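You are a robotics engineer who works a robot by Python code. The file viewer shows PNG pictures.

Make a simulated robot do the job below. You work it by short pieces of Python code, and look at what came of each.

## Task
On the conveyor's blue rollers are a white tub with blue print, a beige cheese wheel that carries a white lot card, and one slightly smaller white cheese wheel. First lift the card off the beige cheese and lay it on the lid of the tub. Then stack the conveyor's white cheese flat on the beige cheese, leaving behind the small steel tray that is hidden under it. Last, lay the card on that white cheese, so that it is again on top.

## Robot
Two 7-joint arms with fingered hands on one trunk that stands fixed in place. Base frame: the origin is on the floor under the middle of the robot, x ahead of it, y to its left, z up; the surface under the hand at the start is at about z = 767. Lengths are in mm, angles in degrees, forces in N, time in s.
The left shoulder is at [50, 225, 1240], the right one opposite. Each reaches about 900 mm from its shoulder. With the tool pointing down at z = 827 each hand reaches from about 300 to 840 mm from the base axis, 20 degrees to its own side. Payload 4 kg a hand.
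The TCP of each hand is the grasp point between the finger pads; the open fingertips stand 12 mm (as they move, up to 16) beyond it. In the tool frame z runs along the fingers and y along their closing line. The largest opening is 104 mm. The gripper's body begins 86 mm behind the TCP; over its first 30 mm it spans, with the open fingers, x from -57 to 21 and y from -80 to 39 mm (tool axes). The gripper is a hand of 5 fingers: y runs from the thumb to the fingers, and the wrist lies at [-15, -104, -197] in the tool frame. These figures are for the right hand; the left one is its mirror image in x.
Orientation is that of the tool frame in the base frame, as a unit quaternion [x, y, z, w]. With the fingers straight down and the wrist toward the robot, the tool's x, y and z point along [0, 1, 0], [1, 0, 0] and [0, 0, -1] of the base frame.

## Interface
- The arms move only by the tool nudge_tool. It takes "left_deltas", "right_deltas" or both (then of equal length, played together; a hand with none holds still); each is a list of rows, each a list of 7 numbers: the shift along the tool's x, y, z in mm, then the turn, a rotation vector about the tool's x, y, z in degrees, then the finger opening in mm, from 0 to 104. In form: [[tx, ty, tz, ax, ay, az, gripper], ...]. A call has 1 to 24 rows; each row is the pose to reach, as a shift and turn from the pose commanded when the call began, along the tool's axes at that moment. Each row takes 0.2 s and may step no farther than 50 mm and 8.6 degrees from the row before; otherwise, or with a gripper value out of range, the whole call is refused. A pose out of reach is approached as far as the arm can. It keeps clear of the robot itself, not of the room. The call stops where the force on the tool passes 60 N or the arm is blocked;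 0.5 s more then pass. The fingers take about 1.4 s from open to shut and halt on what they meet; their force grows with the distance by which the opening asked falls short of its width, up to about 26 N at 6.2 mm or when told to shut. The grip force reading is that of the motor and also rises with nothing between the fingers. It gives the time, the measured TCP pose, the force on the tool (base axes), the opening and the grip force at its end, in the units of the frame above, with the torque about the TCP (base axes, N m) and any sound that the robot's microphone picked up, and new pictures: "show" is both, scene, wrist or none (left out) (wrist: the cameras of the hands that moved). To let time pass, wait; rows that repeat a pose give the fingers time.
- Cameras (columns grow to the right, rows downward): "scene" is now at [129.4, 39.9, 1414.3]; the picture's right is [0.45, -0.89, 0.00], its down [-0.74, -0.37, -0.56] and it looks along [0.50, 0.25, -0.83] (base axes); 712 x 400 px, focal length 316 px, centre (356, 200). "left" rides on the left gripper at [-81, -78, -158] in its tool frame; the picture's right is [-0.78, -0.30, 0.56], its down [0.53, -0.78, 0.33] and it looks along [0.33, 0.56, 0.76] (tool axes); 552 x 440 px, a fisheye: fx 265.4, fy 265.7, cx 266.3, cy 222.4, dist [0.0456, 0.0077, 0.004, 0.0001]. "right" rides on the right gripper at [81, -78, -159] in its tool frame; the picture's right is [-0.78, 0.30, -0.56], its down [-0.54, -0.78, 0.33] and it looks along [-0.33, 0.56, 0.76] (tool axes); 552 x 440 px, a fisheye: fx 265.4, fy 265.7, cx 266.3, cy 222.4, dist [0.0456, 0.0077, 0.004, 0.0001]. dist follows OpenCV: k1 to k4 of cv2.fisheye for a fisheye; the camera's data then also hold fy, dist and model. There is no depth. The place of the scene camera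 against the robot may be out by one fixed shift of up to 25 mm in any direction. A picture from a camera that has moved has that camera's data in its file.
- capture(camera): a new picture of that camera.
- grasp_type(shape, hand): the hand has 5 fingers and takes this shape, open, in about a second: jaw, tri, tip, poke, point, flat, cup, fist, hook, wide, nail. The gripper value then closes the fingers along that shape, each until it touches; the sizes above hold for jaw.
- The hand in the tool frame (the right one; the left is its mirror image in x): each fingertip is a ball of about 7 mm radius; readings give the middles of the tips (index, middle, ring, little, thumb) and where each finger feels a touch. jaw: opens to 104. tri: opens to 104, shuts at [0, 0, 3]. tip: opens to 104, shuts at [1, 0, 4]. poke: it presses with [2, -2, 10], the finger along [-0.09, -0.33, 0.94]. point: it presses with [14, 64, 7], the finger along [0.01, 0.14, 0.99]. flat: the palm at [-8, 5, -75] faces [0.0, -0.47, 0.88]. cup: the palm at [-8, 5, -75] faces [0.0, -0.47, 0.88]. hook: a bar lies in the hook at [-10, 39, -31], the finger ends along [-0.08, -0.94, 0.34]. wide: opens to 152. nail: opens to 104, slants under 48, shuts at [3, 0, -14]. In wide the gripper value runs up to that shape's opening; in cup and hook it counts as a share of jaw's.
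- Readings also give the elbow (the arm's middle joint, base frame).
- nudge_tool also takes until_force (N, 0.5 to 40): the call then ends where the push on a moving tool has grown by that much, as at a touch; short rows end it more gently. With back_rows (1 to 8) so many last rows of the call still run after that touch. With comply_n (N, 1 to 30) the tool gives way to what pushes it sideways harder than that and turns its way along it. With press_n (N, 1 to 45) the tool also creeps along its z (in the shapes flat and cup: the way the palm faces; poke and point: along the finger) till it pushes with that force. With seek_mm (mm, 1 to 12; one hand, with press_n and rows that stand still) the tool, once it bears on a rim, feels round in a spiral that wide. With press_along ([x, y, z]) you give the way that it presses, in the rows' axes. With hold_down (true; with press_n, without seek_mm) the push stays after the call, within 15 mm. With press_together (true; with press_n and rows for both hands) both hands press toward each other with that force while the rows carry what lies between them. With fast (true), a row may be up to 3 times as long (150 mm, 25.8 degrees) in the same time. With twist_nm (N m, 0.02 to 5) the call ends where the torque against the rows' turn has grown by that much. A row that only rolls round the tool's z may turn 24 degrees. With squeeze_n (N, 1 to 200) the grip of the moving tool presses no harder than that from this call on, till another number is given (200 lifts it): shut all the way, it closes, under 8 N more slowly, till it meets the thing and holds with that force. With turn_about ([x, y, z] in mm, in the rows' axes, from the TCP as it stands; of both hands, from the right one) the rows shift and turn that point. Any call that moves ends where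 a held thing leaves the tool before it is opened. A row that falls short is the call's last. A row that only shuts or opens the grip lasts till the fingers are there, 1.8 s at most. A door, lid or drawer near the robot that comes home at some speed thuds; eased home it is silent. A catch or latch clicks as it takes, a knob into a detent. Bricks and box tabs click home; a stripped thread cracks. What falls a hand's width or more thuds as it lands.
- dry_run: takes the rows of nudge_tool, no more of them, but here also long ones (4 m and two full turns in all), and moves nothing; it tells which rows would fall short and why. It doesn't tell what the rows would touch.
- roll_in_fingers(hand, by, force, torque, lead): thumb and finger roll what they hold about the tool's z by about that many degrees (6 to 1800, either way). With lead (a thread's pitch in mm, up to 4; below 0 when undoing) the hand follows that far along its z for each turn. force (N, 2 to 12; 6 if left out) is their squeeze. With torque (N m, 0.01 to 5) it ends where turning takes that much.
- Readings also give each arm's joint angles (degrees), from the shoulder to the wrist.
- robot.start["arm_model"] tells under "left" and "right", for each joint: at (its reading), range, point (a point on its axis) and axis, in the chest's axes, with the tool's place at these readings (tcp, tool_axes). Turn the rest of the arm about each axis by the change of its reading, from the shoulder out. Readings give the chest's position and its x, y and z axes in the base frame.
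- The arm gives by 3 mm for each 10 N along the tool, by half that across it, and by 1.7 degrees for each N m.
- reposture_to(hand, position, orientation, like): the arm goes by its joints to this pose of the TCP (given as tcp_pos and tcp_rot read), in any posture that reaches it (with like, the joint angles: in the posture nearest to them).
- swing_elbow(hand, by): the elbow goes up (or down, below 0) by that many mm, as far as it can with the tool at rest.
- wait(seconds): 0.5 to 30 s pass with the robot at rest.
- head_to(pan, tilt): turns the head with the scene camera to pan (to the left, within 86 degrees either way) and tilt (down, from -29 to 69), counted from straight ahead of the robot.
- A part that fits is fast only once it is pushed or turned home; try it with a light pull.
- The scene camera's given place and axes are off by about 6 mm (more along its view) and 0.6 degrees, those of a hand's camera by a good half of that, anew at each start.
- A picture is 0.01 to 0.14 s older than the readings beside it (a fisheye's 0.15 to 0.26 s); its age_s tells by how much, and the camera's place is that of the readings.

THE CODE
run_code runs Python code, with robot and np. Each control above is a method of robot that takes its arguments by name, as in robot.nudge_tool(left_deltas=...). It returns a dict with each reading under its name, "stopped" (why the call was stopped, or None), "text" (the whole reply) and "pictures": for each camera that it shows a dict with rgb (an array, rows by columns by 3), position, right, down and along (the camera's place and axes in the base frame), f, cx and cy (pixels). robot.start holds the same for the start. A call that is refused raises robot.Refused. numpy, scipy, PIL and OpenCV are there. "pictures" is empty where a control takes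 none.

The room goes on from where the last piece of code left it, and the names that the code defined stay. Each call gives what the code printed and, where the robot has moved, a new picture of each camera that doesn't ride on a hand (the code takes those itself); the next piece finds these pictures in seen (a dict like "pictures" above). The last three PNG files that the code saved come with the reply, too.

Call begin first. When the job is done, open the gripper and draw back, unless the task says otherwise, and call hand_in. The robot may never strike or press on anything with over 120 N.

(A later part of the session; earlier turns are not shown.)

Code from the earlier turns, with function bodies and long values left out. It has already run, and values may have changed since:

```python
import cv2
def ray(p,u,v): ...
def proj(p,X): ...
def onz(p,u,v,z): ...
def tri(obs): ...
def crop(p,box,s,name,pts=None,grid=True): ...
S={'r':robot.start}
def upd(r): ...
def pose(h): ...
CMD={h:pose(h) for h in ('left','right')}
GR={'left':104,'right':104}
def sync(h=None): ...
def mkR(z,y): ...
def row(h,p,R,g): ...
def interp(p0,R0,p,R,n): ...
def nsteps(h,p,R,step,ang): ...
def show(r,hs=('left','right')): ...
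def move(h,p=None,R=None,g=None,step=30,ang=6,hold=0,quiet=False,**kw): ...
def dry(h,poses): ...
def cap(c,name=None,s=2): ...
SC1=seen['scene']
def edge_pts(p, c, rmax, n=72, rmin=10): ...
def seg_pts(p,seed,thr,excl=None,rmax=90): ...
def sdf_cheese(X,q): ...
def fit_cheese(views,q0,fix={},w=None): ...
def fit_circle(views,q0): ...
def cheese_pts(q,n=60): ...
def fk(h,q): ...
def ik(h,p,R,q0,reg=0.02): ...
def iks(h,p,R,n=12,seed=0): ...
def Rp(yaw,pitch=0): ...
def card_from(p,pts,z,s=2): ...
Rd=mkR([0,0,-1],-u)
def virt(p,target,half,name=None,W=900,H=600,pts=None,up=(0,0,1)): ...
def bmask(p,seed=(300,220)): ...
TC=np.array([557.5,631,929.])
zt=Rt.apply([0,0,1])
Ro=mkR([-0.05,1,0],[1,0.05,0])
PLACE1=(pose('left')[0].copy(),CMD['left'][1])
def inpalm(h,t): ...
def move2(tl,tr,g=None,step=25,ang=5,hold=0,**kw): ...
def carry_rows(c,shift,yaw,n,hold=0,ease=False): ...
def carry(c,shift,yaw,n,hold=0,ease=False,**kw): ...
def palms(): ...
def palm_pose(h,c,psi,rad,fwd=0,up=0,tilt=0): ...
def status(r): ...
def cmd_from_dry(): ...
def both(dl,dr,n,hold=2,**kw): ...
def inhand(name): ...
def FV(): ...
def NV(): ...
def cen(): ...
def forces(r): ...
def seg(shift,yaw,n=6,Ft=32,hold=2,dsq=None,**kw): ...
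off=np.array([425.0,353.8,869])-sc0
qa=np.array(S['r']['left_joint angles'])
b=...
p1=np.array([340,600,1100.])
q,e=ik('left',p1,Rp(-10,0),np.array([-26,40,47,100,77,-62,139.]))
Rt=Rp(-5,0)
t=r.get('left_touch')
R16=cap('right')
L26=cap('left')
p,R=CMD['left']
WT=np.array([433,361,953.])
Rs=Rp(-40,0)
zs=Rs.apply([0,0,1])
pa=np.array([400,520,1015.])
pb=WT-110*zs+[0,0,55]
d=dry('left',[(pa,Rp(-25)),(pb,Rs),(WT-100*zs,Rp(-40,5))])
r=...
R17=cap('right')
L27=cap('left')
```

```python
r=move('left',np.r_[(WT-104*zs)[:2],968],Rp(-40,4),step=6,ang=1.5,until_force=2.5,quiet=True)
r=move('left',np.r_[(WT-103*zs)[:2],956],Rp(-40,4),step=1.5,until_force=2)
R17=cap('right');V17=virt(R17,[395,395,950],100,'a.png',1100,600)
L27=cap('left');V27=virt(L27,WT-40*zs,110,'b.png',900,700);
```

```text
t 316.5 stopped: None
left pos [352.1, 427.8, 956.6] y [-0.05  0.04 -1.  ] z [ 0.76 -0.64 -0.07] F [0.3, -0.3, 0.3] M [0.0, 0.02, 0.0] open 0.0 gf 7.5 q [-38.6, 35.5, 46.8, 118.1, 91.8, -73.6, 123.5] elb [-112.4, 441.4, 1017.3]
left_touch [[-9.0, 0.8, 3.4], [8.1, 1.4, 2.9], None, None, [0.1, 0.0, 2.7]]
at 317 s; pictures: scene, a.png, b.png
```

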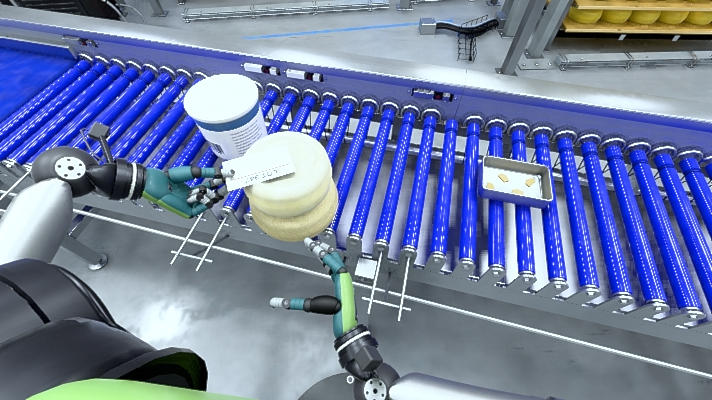

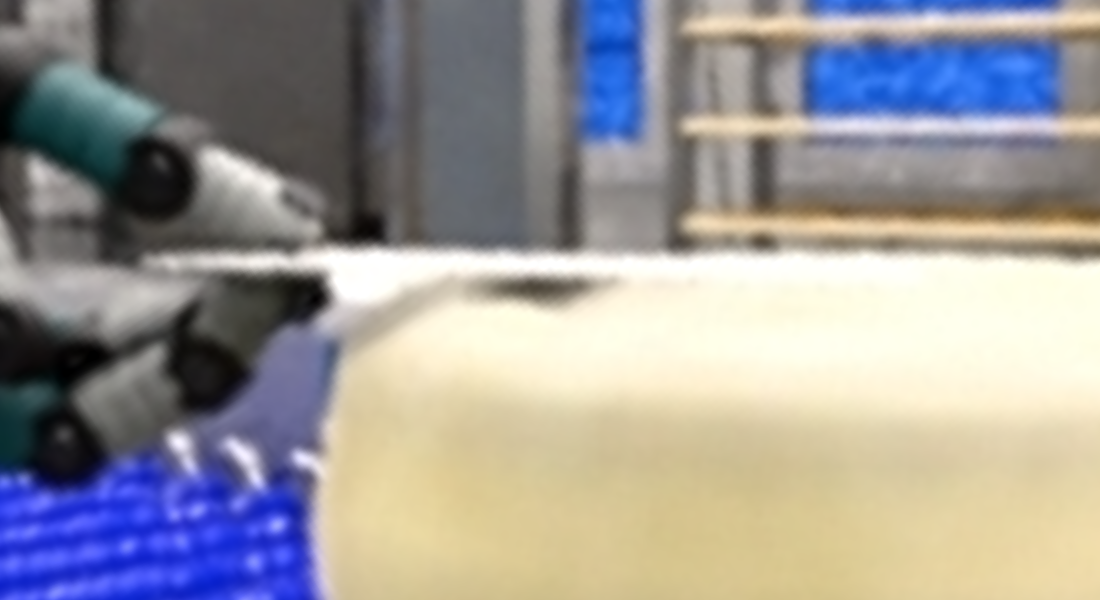

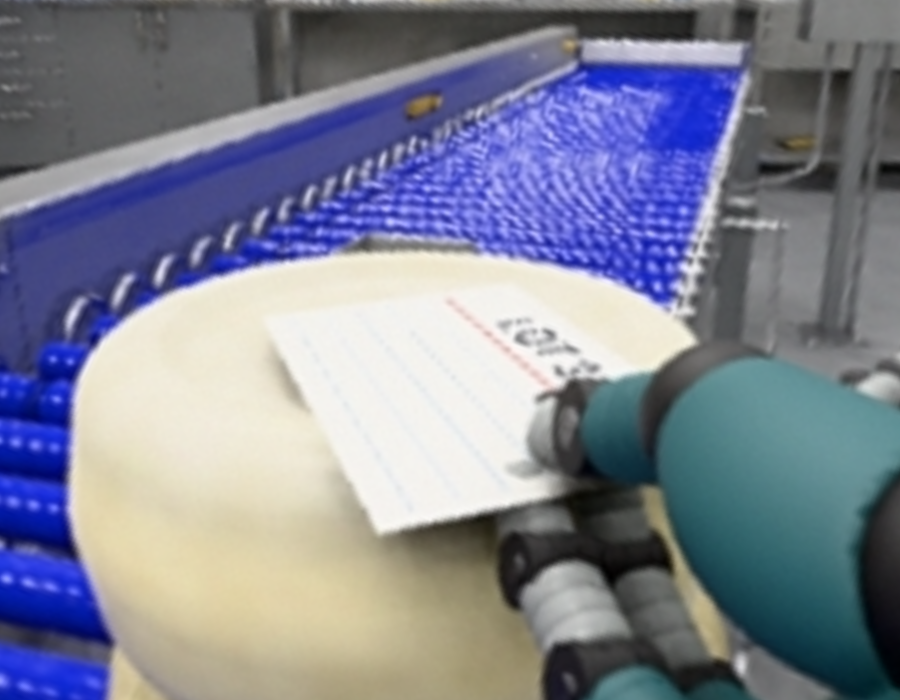

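```python
p,R=CMD['left']
r=move('left',p+[0,0,-2.5],step=0.6,until_force=1.5,quiet=True)
r=move('left',g=13,hold=3)
p,R=CMD['left']
r=move('left',p-10*zs,step=2,quiet=True)
R17=cap('right');V17=virt(R17,[395,395,950],100,'a.png',1100,600)
r=move('left',p-50*zs,step=6)
L27=cap('left');V27=virt(L27,WT-40*zs,110,'b.png',900,700);
SC8=cap('scene');V8s=virt(SC8,WT,150,'c.png',900,700);
```

```text
t 319.6 stopped: None
left pos [353.1, 424.8, 954.4] y [-0.05  0.04 -1.  ] z [ 0.76 -0.65 -0.07] F [-0.3, 0.2, 0.0] M [0.03, 0.01, 0.0] open 13.1 gf 0.1 q [-38.5, 35.3, 46.3, 118.0, 91.6, -73.4, 123.3] elb [-109.9, 439.3, 1015.9]
t 322.9 stopped: None
left pos [313.9, 458.5, 954.1] y [-0.05  0.04 -1.  ] z [ 0.76 -0.64 -0.07] F [0.2, 0.0, 0.3] M [0.0, 0.01, 0.04] open 13.4 gf 0.0 q [-42.5, 32.9, 53.2, 115.0, 96.3, -77.6, 116.5] elb [-135.6, 430.1, 1020.2]
at 323 s; pictures: scene, a.png, b.png, c.png
```

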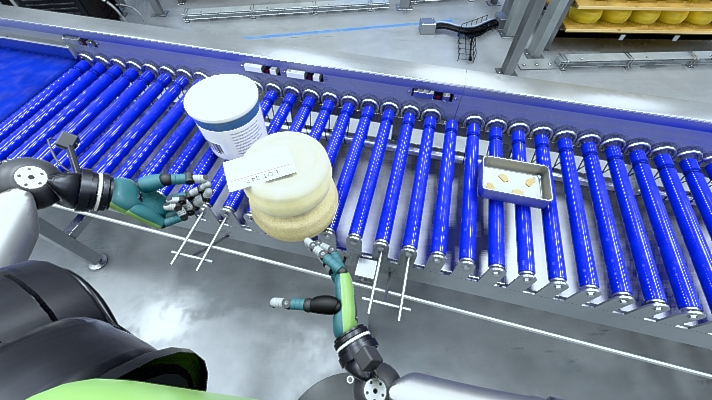

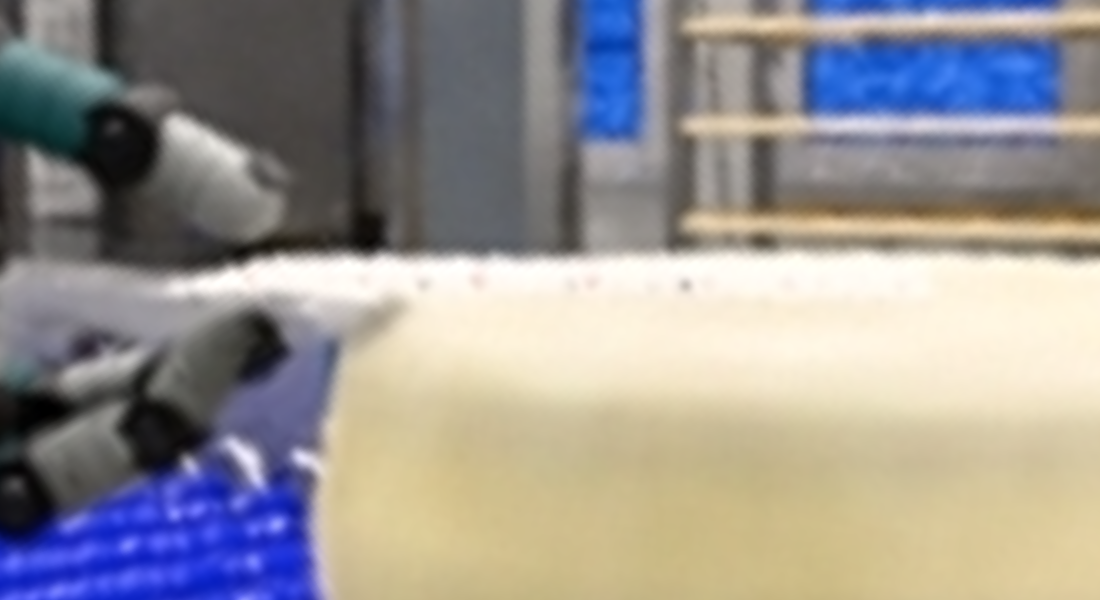

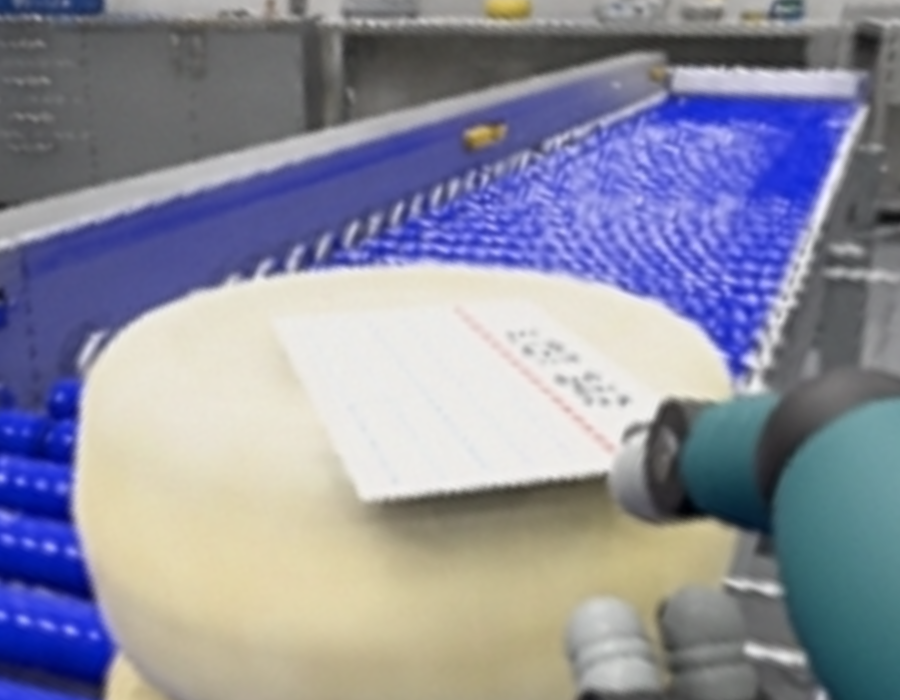

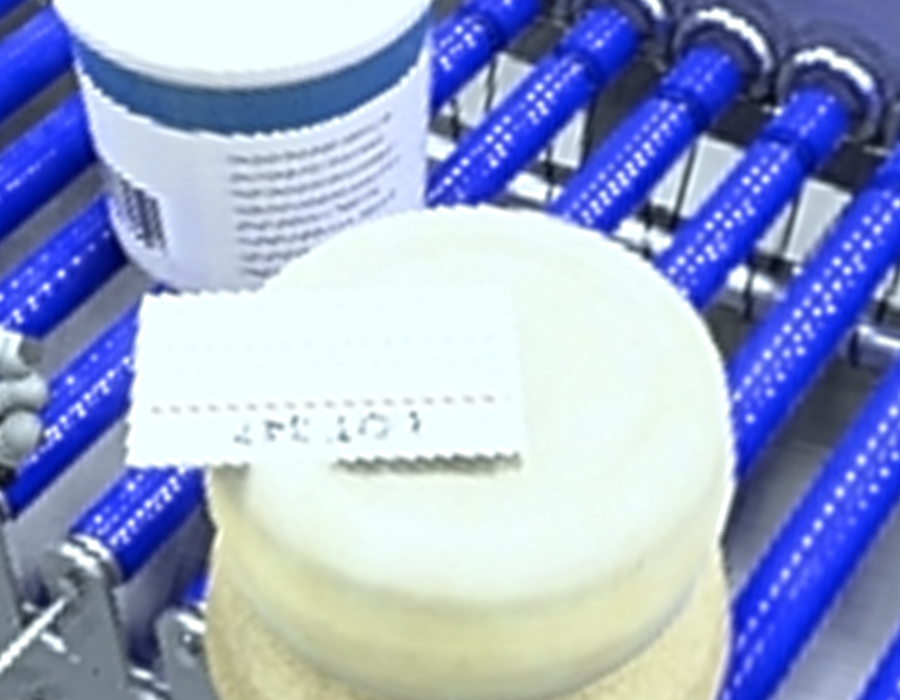

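```python
X=np.array([onz(V8s,a,b,953)+off for a,b in [(143,295),(514,285),(523,455),(126,465)]]);print(X,X.mean(0))
X2=np.array([onz(V27,a,b,953) for a,b in [(365,500),(272,316),(530,300)]]);print(X2,(X2[0]+X2[2])/2)
ew=np.array([(270,280),(350,228),(450,206),(560,215),(660,265),(720,360),(737,460),(715,550),(660,635),(560,690),(400,690),(290,630),(220,530)],float)
w2,e=fit_cheese([(V8s,ew)],[431,360,91,869,953,22],{3:869,4:953,5:22});print(w2[:2]+off[:2],w2,e,'beige(scene coords)',b[:2])
r=move('left',[280,505,1060],Rp(-40,0),step=20,quiet=True)
Rd=mkR([0,0,-1],zs)
p1=np.array([290,500,1070.])
q,e=ik('left',p1,Rd,np.array([-46,54,65,112,101,-86,-50.]));print(q,e)
qa=np.array(S['r']['left_joint angles'])
print([fk('left',qa+(q-qa)*s)[0].round(0).tolist() for s in np.linspace(0,1,6)])
r=upd(robot.reposture_to(hand='left',position=p1.tolist(),orientation=Rd.as_quat().tolist(),like=q.tolist()))
sync('left');show(r,('left',))
r=upd(robot.grasp_type(shape='flat',hand='left'));GR['left']=104
r=upd(robot.wait(seconds=1));print(r['left_fingertips'])
L28=cap('left');V28=virt(L28,WT,150,'b.png',900,700);
```

```text
[[373.56 459.17 953.  ]
 [469.4  375.28 953.  ]
 [417.23 318.56 953.  ]
 [323.39 401.61 953.  ]] [395.9  388.65 953.  ]
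[[367.8  466.98 953.  ]
 [458.68 387.81 953.  ]
 [408.66 335.87 953.  ]] [388.23 401.43 953.  ]
Traceback (most recent call last):
  File "code68", line 5, in <module>
    w2,e=fit_cheese([(V8s,ew)],[431,360,91,869,953,22],{3:869,4:953,5:22});print(w2[:2]+off[:2],w2,e,'beige(scene coords)',b[:2])
                                                                                                                           ~^^^^
TypeError: Single rotation is not subscriptable.
at 323 s; pictures: none, as the robot has not moved
```

```python
print(w2[:2]+off[:2],w2,e,'beige (scene coords) 433.3 354.0')
r=move('left',[280,505,1060],Rp(-40,0),step=20,quiet=True)
Rd=mkR([0,0,-1],zs)
p1=np.array([290,500,1070.])
q,e=ik('left',p1,Rd,np.array([-46,54,65,112,101,-86,-50.]));print(q,e)
qa=np.array(S['r']['left_joint angles'])
print([fk('left',qa+(q-qa)*s)[0].round(0).tolist() for s in np.linspace(0,1,6)])
r=upd(robot.reposture_to(hand='left',position=p1.tolist(),orientation=Rd.as_quat().tolist(),like=q.tolist()))
sync('left');show(r,('left',))
r=upd(robot.grasp_type(shape='flat',hand='left'));GR['left']=104
r=upd(robot.wait(seconds=1));print(r['left_fingertips'])
L28=cap('left');V28=virt(L28,WT,150,'b.png',900,700);
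```

```text
[435.65 360.03] [436.57 353.13  89.38 869.01 952.99  22.02] 0.3720187067312448 beige (scene coords) 433.3 354.0
[-45.57  57.26  72.2  116.32 103.24 -90.55 -39.11] 0.001722429839694828
[[278.0, 505.0, 1059.0], [279.0, 485.0, 1071.0], [275.0, 472.0, 1074.0], [271.0, 472.0, 1070.0], [275.0, 483.0, 1067.0], [290.0, 500.0, 1070.0]]
t 328.2 stopped: None
left pos [291.2, 498.4, 1070.7] y [ 0.76 -0.65 -0.  ] z [ 0.  0. -1.] F [-0.5, -0.7, 0.0] M [0.02, -0.01, 0.01] open 13.4 gf 0.0 q [-42.3, 56.7, 70.8, 116.4, 102.1, -92.5, -38.8] elb [-65.6, 524.0, 1103.1]
[[-12.3, 96.2, -25.3], [9.9, 105.5, -20.3], [33.4, 98.5, -24.5], [53.9, 75.0, -36.6], [-40.8, 56.9, -47.3]]
at 330 s; pictures: scene, b.png
```

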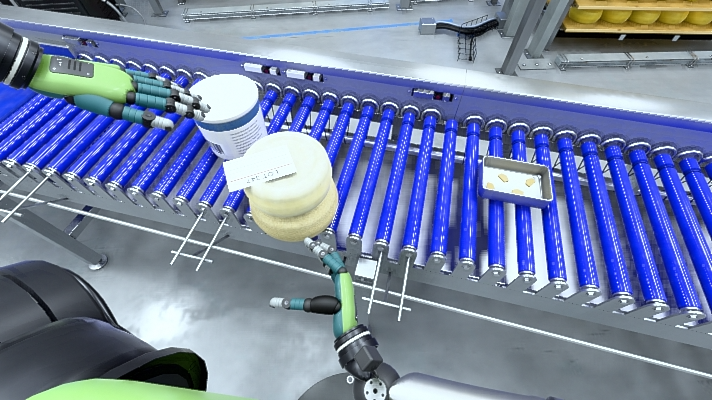

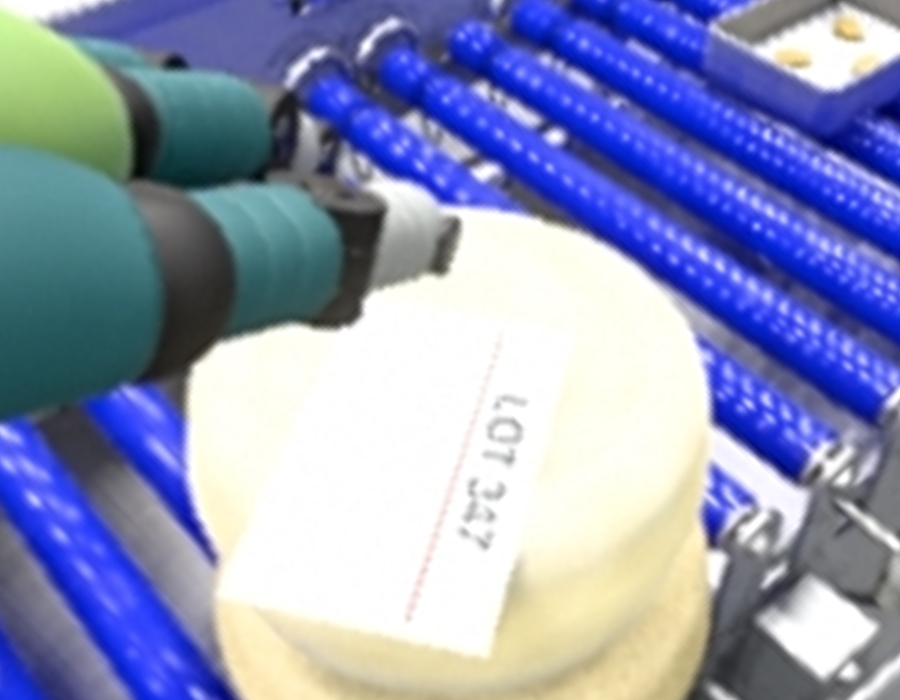

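```python
cc=np.array([396,389,953.]);WT=np.array([435,360,953.]);w=(WT-cc);Lw=np.linalg.norm(w);w/=Lw
tg=cc+12*w-Rd.apply([10,106,-14])
r=move('left',tg+[0,0,40],Rd,step=15,quiet=True)
r=move('left',tg+[0,0,12],Rd,step=6,until_force=2,quiet=True)
p,R=CMD['left']
r=move('left',p+[0,0,-22],step=1.2,until_force=2)
r=upd(robot.wait(seconds=0.5));print(r['left_mean force'],r.get('left_touch'))
sync('left');p,R=CMD['left']
if r.get('left_touch'):
    r=move('left',p,hold=3,press_n=3,press_along=[0,0,1],quiet=True)
    sync('left');p,R=CMD['left']
    r=move('left',p+30*w,step=2,press_n=3,press_along=[0,0,1])
V9s=virt(cap('scene'),WT,150,'c.png',900,700)
V29=virt(cap('left'),WT,130,'b.png',900,700)
V18r=virt(cap('right'),WT,130,'a.png',1100,600)
```

```text
!! stopped in row 14 (left hand): the force on the tool changed by as much as was asked; the commanded pose now lies on the row's line, as far along as the tool got err 8.70526513964616
t 336.7 stopped: stopped in row 14 (left hand): the force on the tool changed by as much as was asked; the commanded pose now lies on the row's line, as far along as the tool got
left pos [317.9, 442.6, 937.7] y [ 0.77 -0.64  0.01] z [ 0.01 -0.01 -1.  ] F [0.3, -0.3, 2.0] M [-0.11, -0.16, 0.02] open 96.1 gf 0.1 q [-43.3, 51.9, 46.7, 120.6, 89.2, -71.4, -40.9] elb [-78.4, 508.2, 1082.7]
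left_touch [None, [9.7, 106.7, -14.0], None, None, None]
[0.42, -0.91, 1.61] [None, [10.9, 105.8, -14.4], None, None, None]
t 341.9 stopped: None
left pos [341.6, 424.7, 937.9] y [ 0.77 -0.64  0.01] z [ 0.01 -0.01 -1.  ] F [0.6, 0.5, 3.1] M [-0.19, -0.27, 0.08] open 96.1 gf 0.0 q [-39.8, 55.6, 41.1, 120.6, 87.5, -68.2, -36.5] elb [-57.0, 521.1, 1085.8]
left_touch [None, [11.2, 106.4, -15.1], None, None, None]
at 342 s; pictures: scene, c.png, b.png, a.png
```

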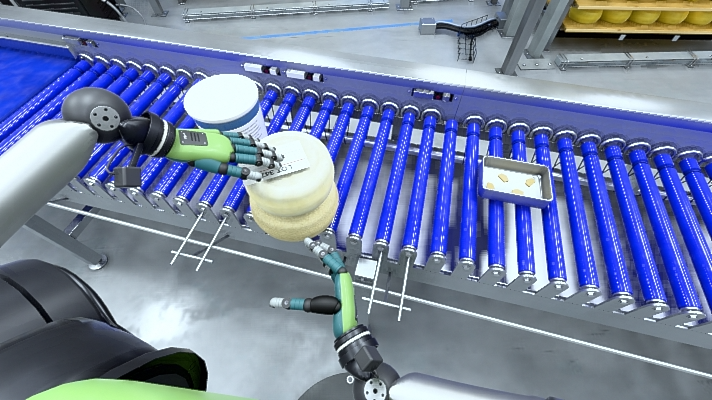

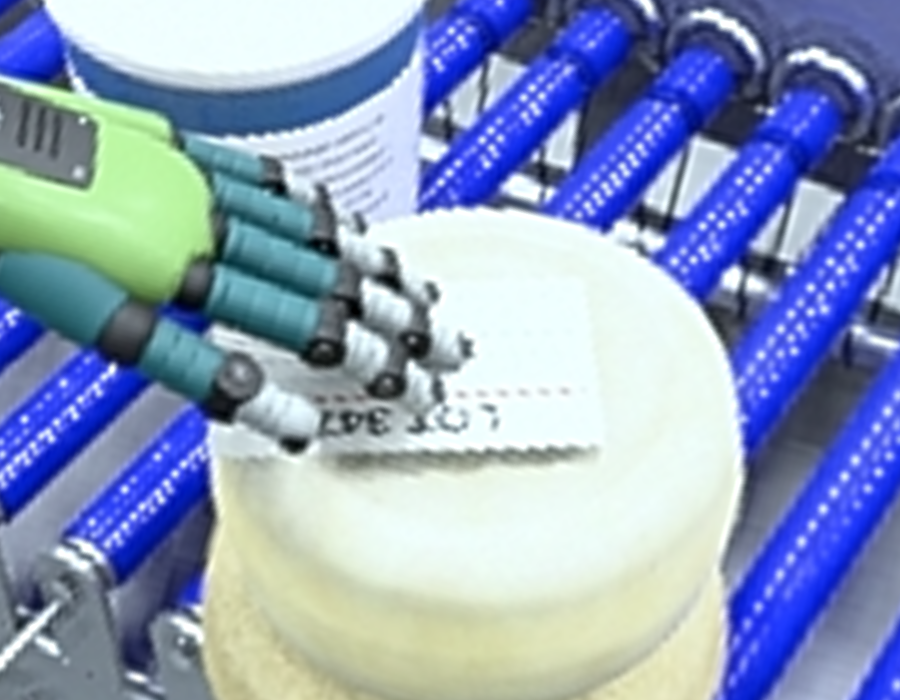

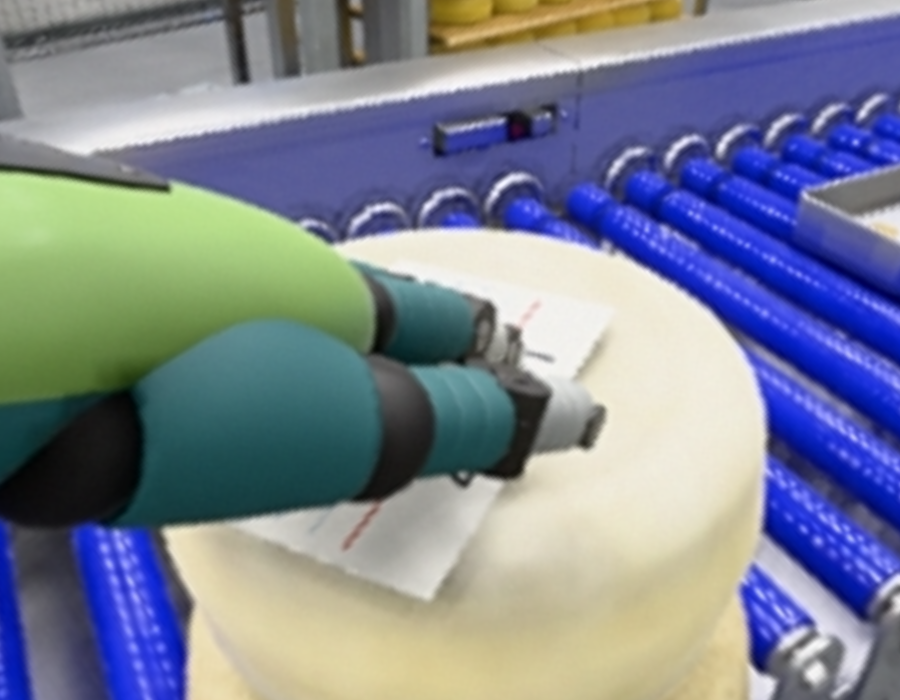

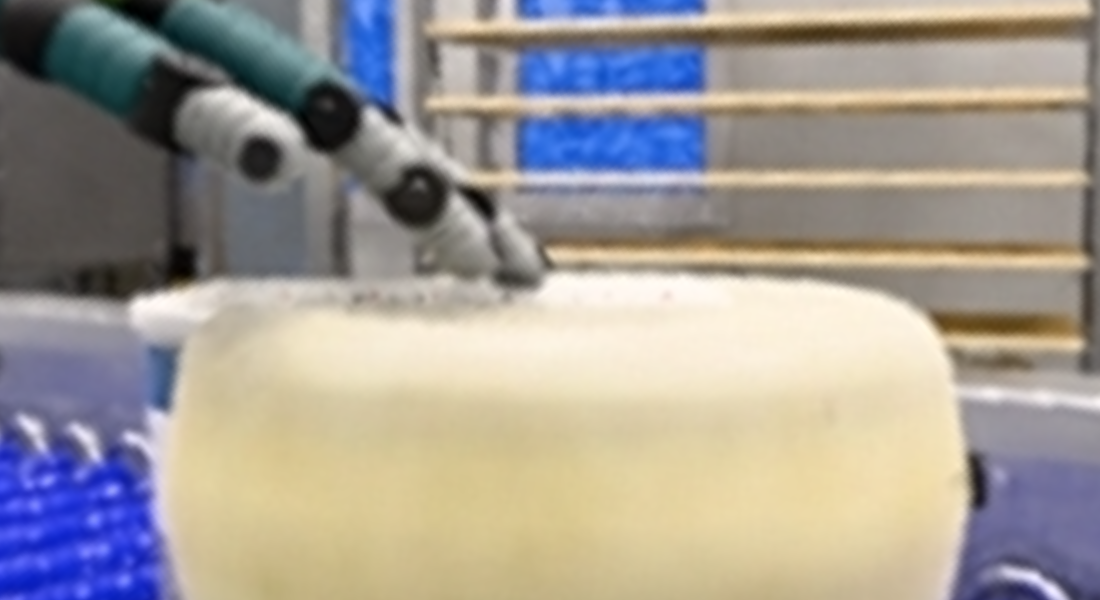

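```python
sync('left');p,R=CMD['left']
r=move('left',p+22*w,step=3.2,press_n=2,press_along=[0,0,1])
sync('left');p,R=CMD['left']
r=move('left',p+[0,0,8],step=3,quiet=True)
r=move('left',p+[0,0,110]-70*w,step=20)
SC9=cap('scene');V9s=virt(SC9,WT-[0,0,30],170,'c.png',900,800)
L29=cap('left');V29=virt(L29,WT,150,'b.png',900,700)
V18r=virt(cap('right'),WT-[0,0,70],150,'a.png',1100,900)
```

```text
t 343.9 stopped: None
left pos [359.6, 412.6, 938.4] y [ 0.77 -0.64  0.01] z [ 0.01 -0.01 -1.  ] F [-0.2, -0.3, 1.0] M [-0.08, -0.16, 0.01] open 96.1 gf 0.0 q [-36.8, 59.0, 36.4, 120.5, 86.2, -65.9, -32.8] elb [-39.0, 529.5, 1095.1]
left_touch [None, [11.1, 104.9, -14.9], None, None, None]
t 346.8 stopped: None
left pos [303.0, 452.6, 1048.5] y [ 0.77 -0.64  0.01] z [ 0. -0. -1.] F [-0.2, 0.4, 0.7] M [0.0, 0.01, -0.01] open 96.1 gf 0.1 q [-38.9, 55.0, 63.2, 123.5, 98.0, -88.2, -32.8] elb [-60.4, 521.5, 1094.1]
at 347 s; pictures: scene, c.png, b.png, a.png
```

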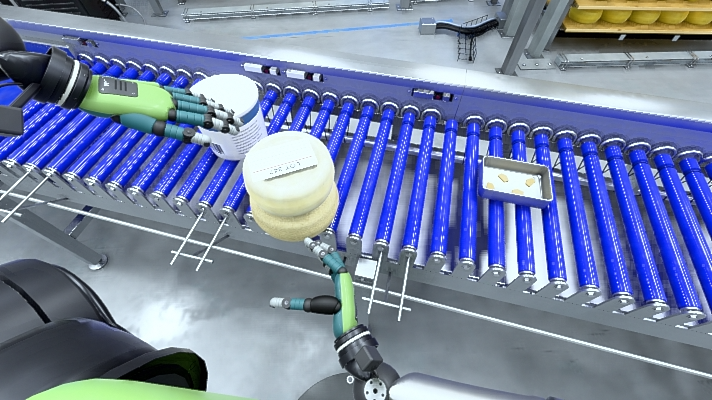

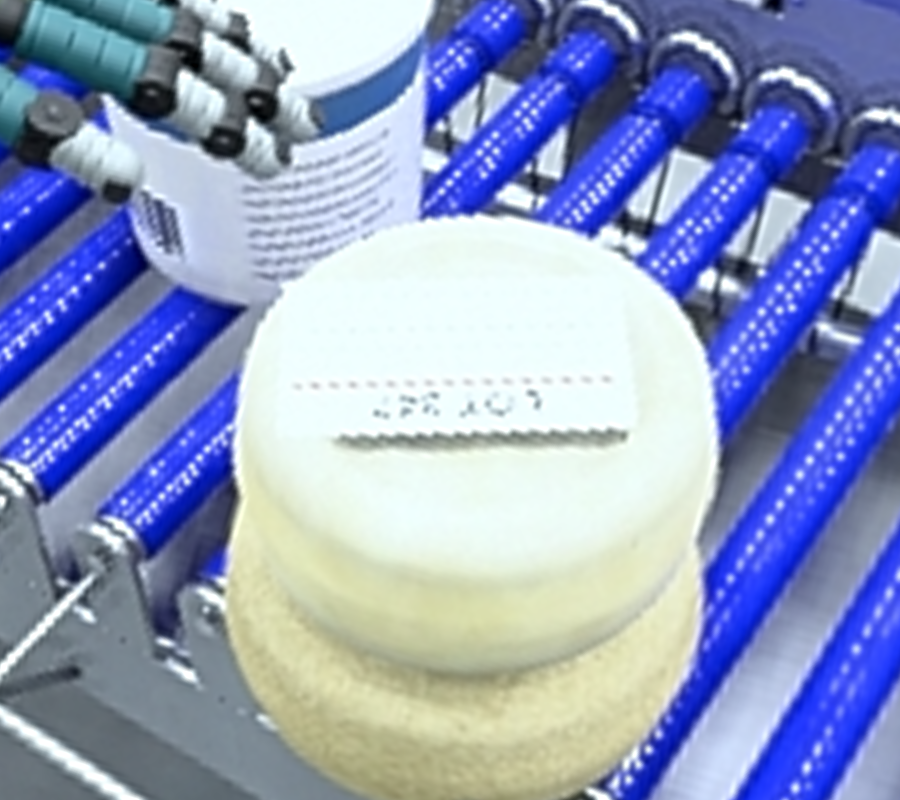

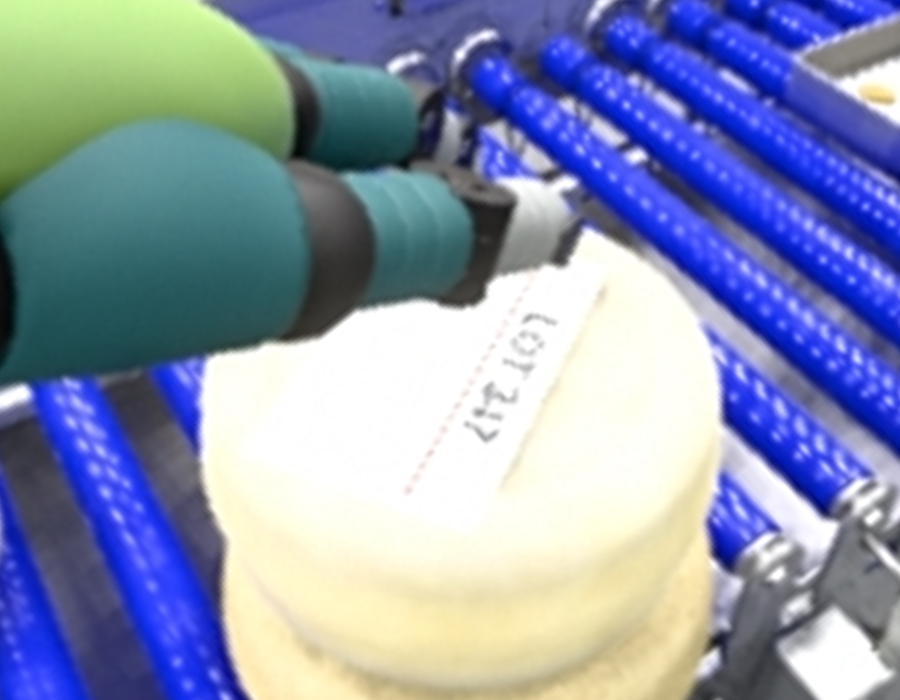

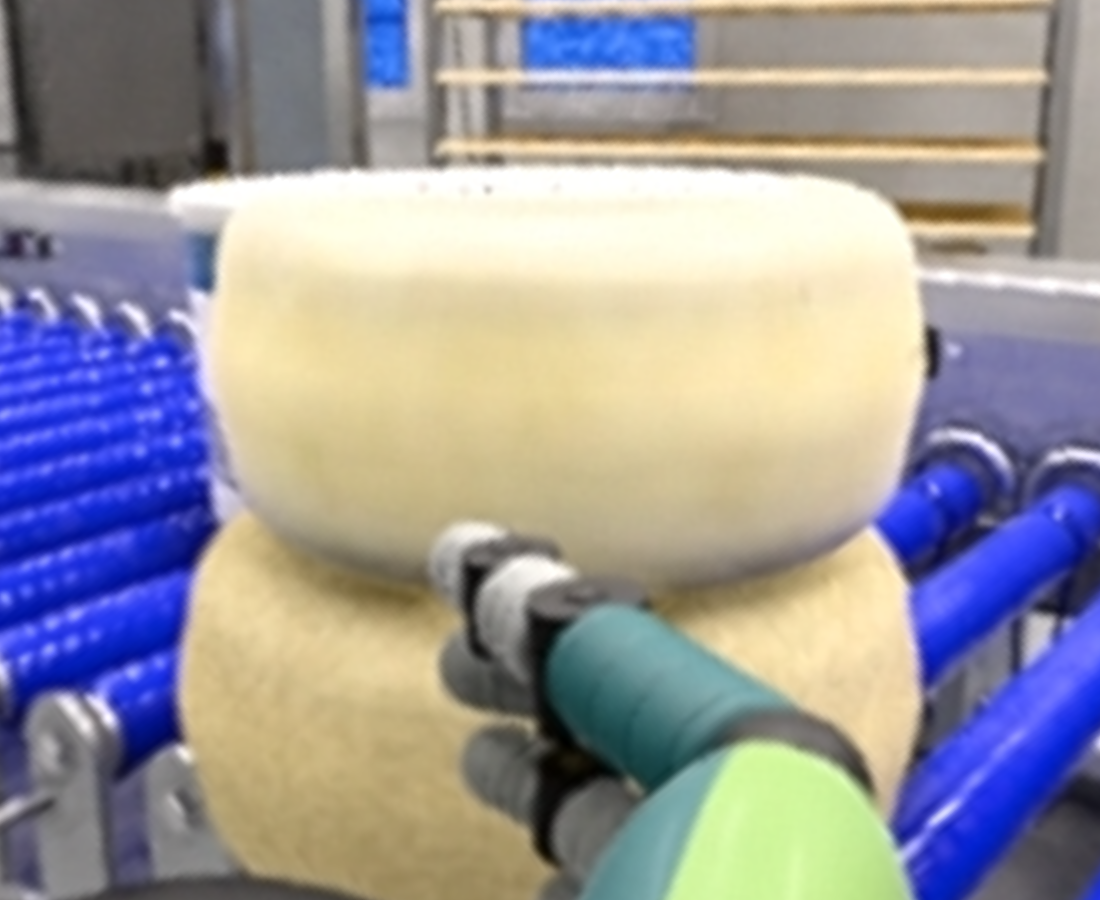

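```python
r=move('right',[250,130,930],step=20,quiet=True)
r=move('right',[380,-200,1050],step=30,quiet=True)
r=move('left',[270,590,1110],step=25,quiet=True)
r=upd(robot.grasp_type(shape='jaw',hand='left'))
r=move('left',g=104,hold=2,quiet=True)
A=cap('scene')
r=upd(robot.wait(seconds=15));show(r)
B=cap('scene')
box=(170,60,580,255)
print('change over 15 s',np.abs(cv2.GaussianBlur(A['rgb'],(5,5),0).astype(int)-cv2.GaussianBlur(B['rgb'],(5,5),0).astype(int))[60:255,170:580].max())
crop(SC1,box,3,'a.png');crop(B,box,3,'b.png')
Vf=virt(B,WT-[0,0,30],170,'c.png',900,800)
ew=np.array([(250,345),(290,278),(370,228),(460,214),(560,230),(650,280),(705,360),(718,450),(695,545),(620,625),(550,662),(470,674),(390,662),(310,615)],float)
eb=np.array([(232,545),(226,600),(245,680),(300,750),(380,795),(570,795),(640,745),(690,665),(702,590)],float)
print('white',fit_cheese([(Vf,ew)],[436,355,90,869,953,22],{3:869,4:953,5:22})[0][:3],'beige',fit_cheese([(Vf,eb)],[433,354,100,772,869,35],{2:100,3:772,4:869,5:35})[0][:3],'beige at start',[428.4,350.0])
print('card',np.mean([onz(Vf,x,y,953) for x,y in [(283,282),(622,272),(636,427),(276,437)]],0))
```

```text
t 369.8 stopped: None
left pos [271.6, 588.5, 1110.1] y [ 0.77 -0.64  0.  ] z [ 0. -0. -1.] F [0.8, 0.1, 0.4] M [-0.01, 0.01, -0.01] open 102.2 gf 0.1 q [-39.1, 61.4, 77.7, 98.9, 103.6, -104.3, -48.6] elb [-43.3, 540.5, 1121.0]
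right pos [381.6, -198.7, 1050.4] y [1.   0.05 0.  ] z [-0.05  1.    0.  ] F [0.5, -1.0, -0.1] M [0.0, -0.03, -0.01] open 102.4 gf 0.1 q [68.0, 87.9, -109.4, 123.1, 41.3, 35.4, 108.5] elb [77.6, -570.5, 1223.4]
change over 15 s 31
white [436.94 349.45  90.13] beige [436.85 352.44  99.91] beige at start [428.4, 350.0]
card [434.02 356.53 953.  ]
at 370 s; pictures: scene, a.png, b.png, c.png
```

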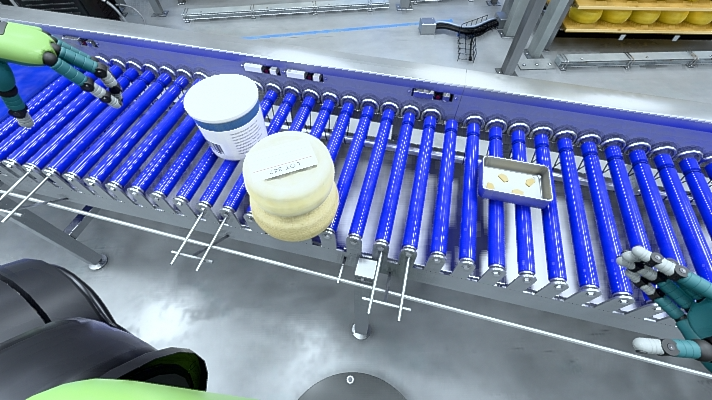

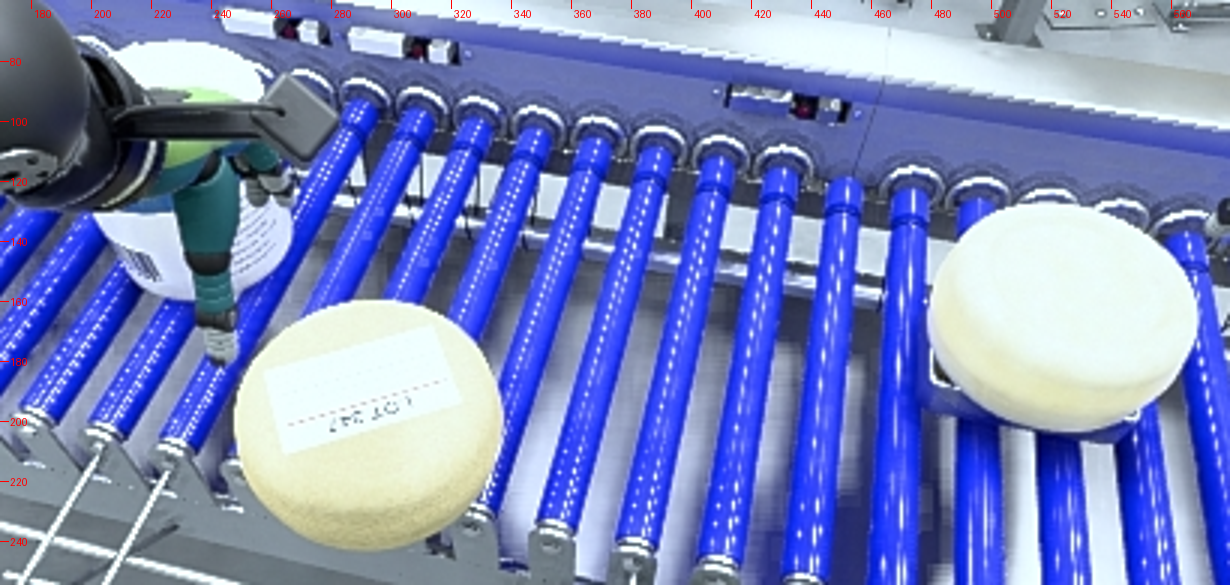

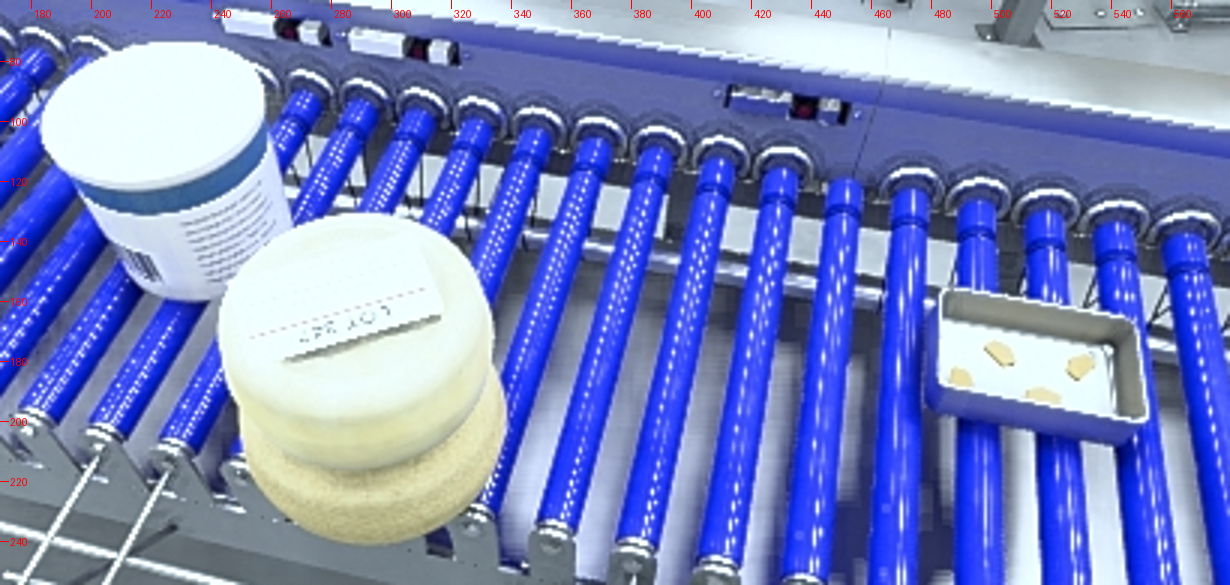

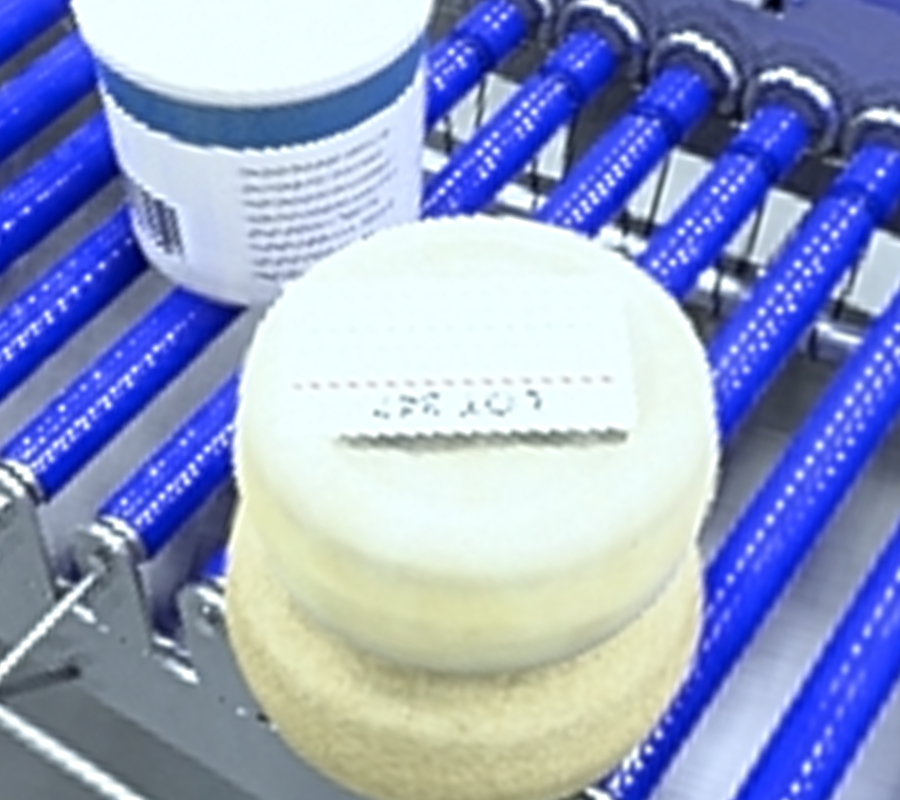

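Request:
hand_in()

```text
Handed in.
```

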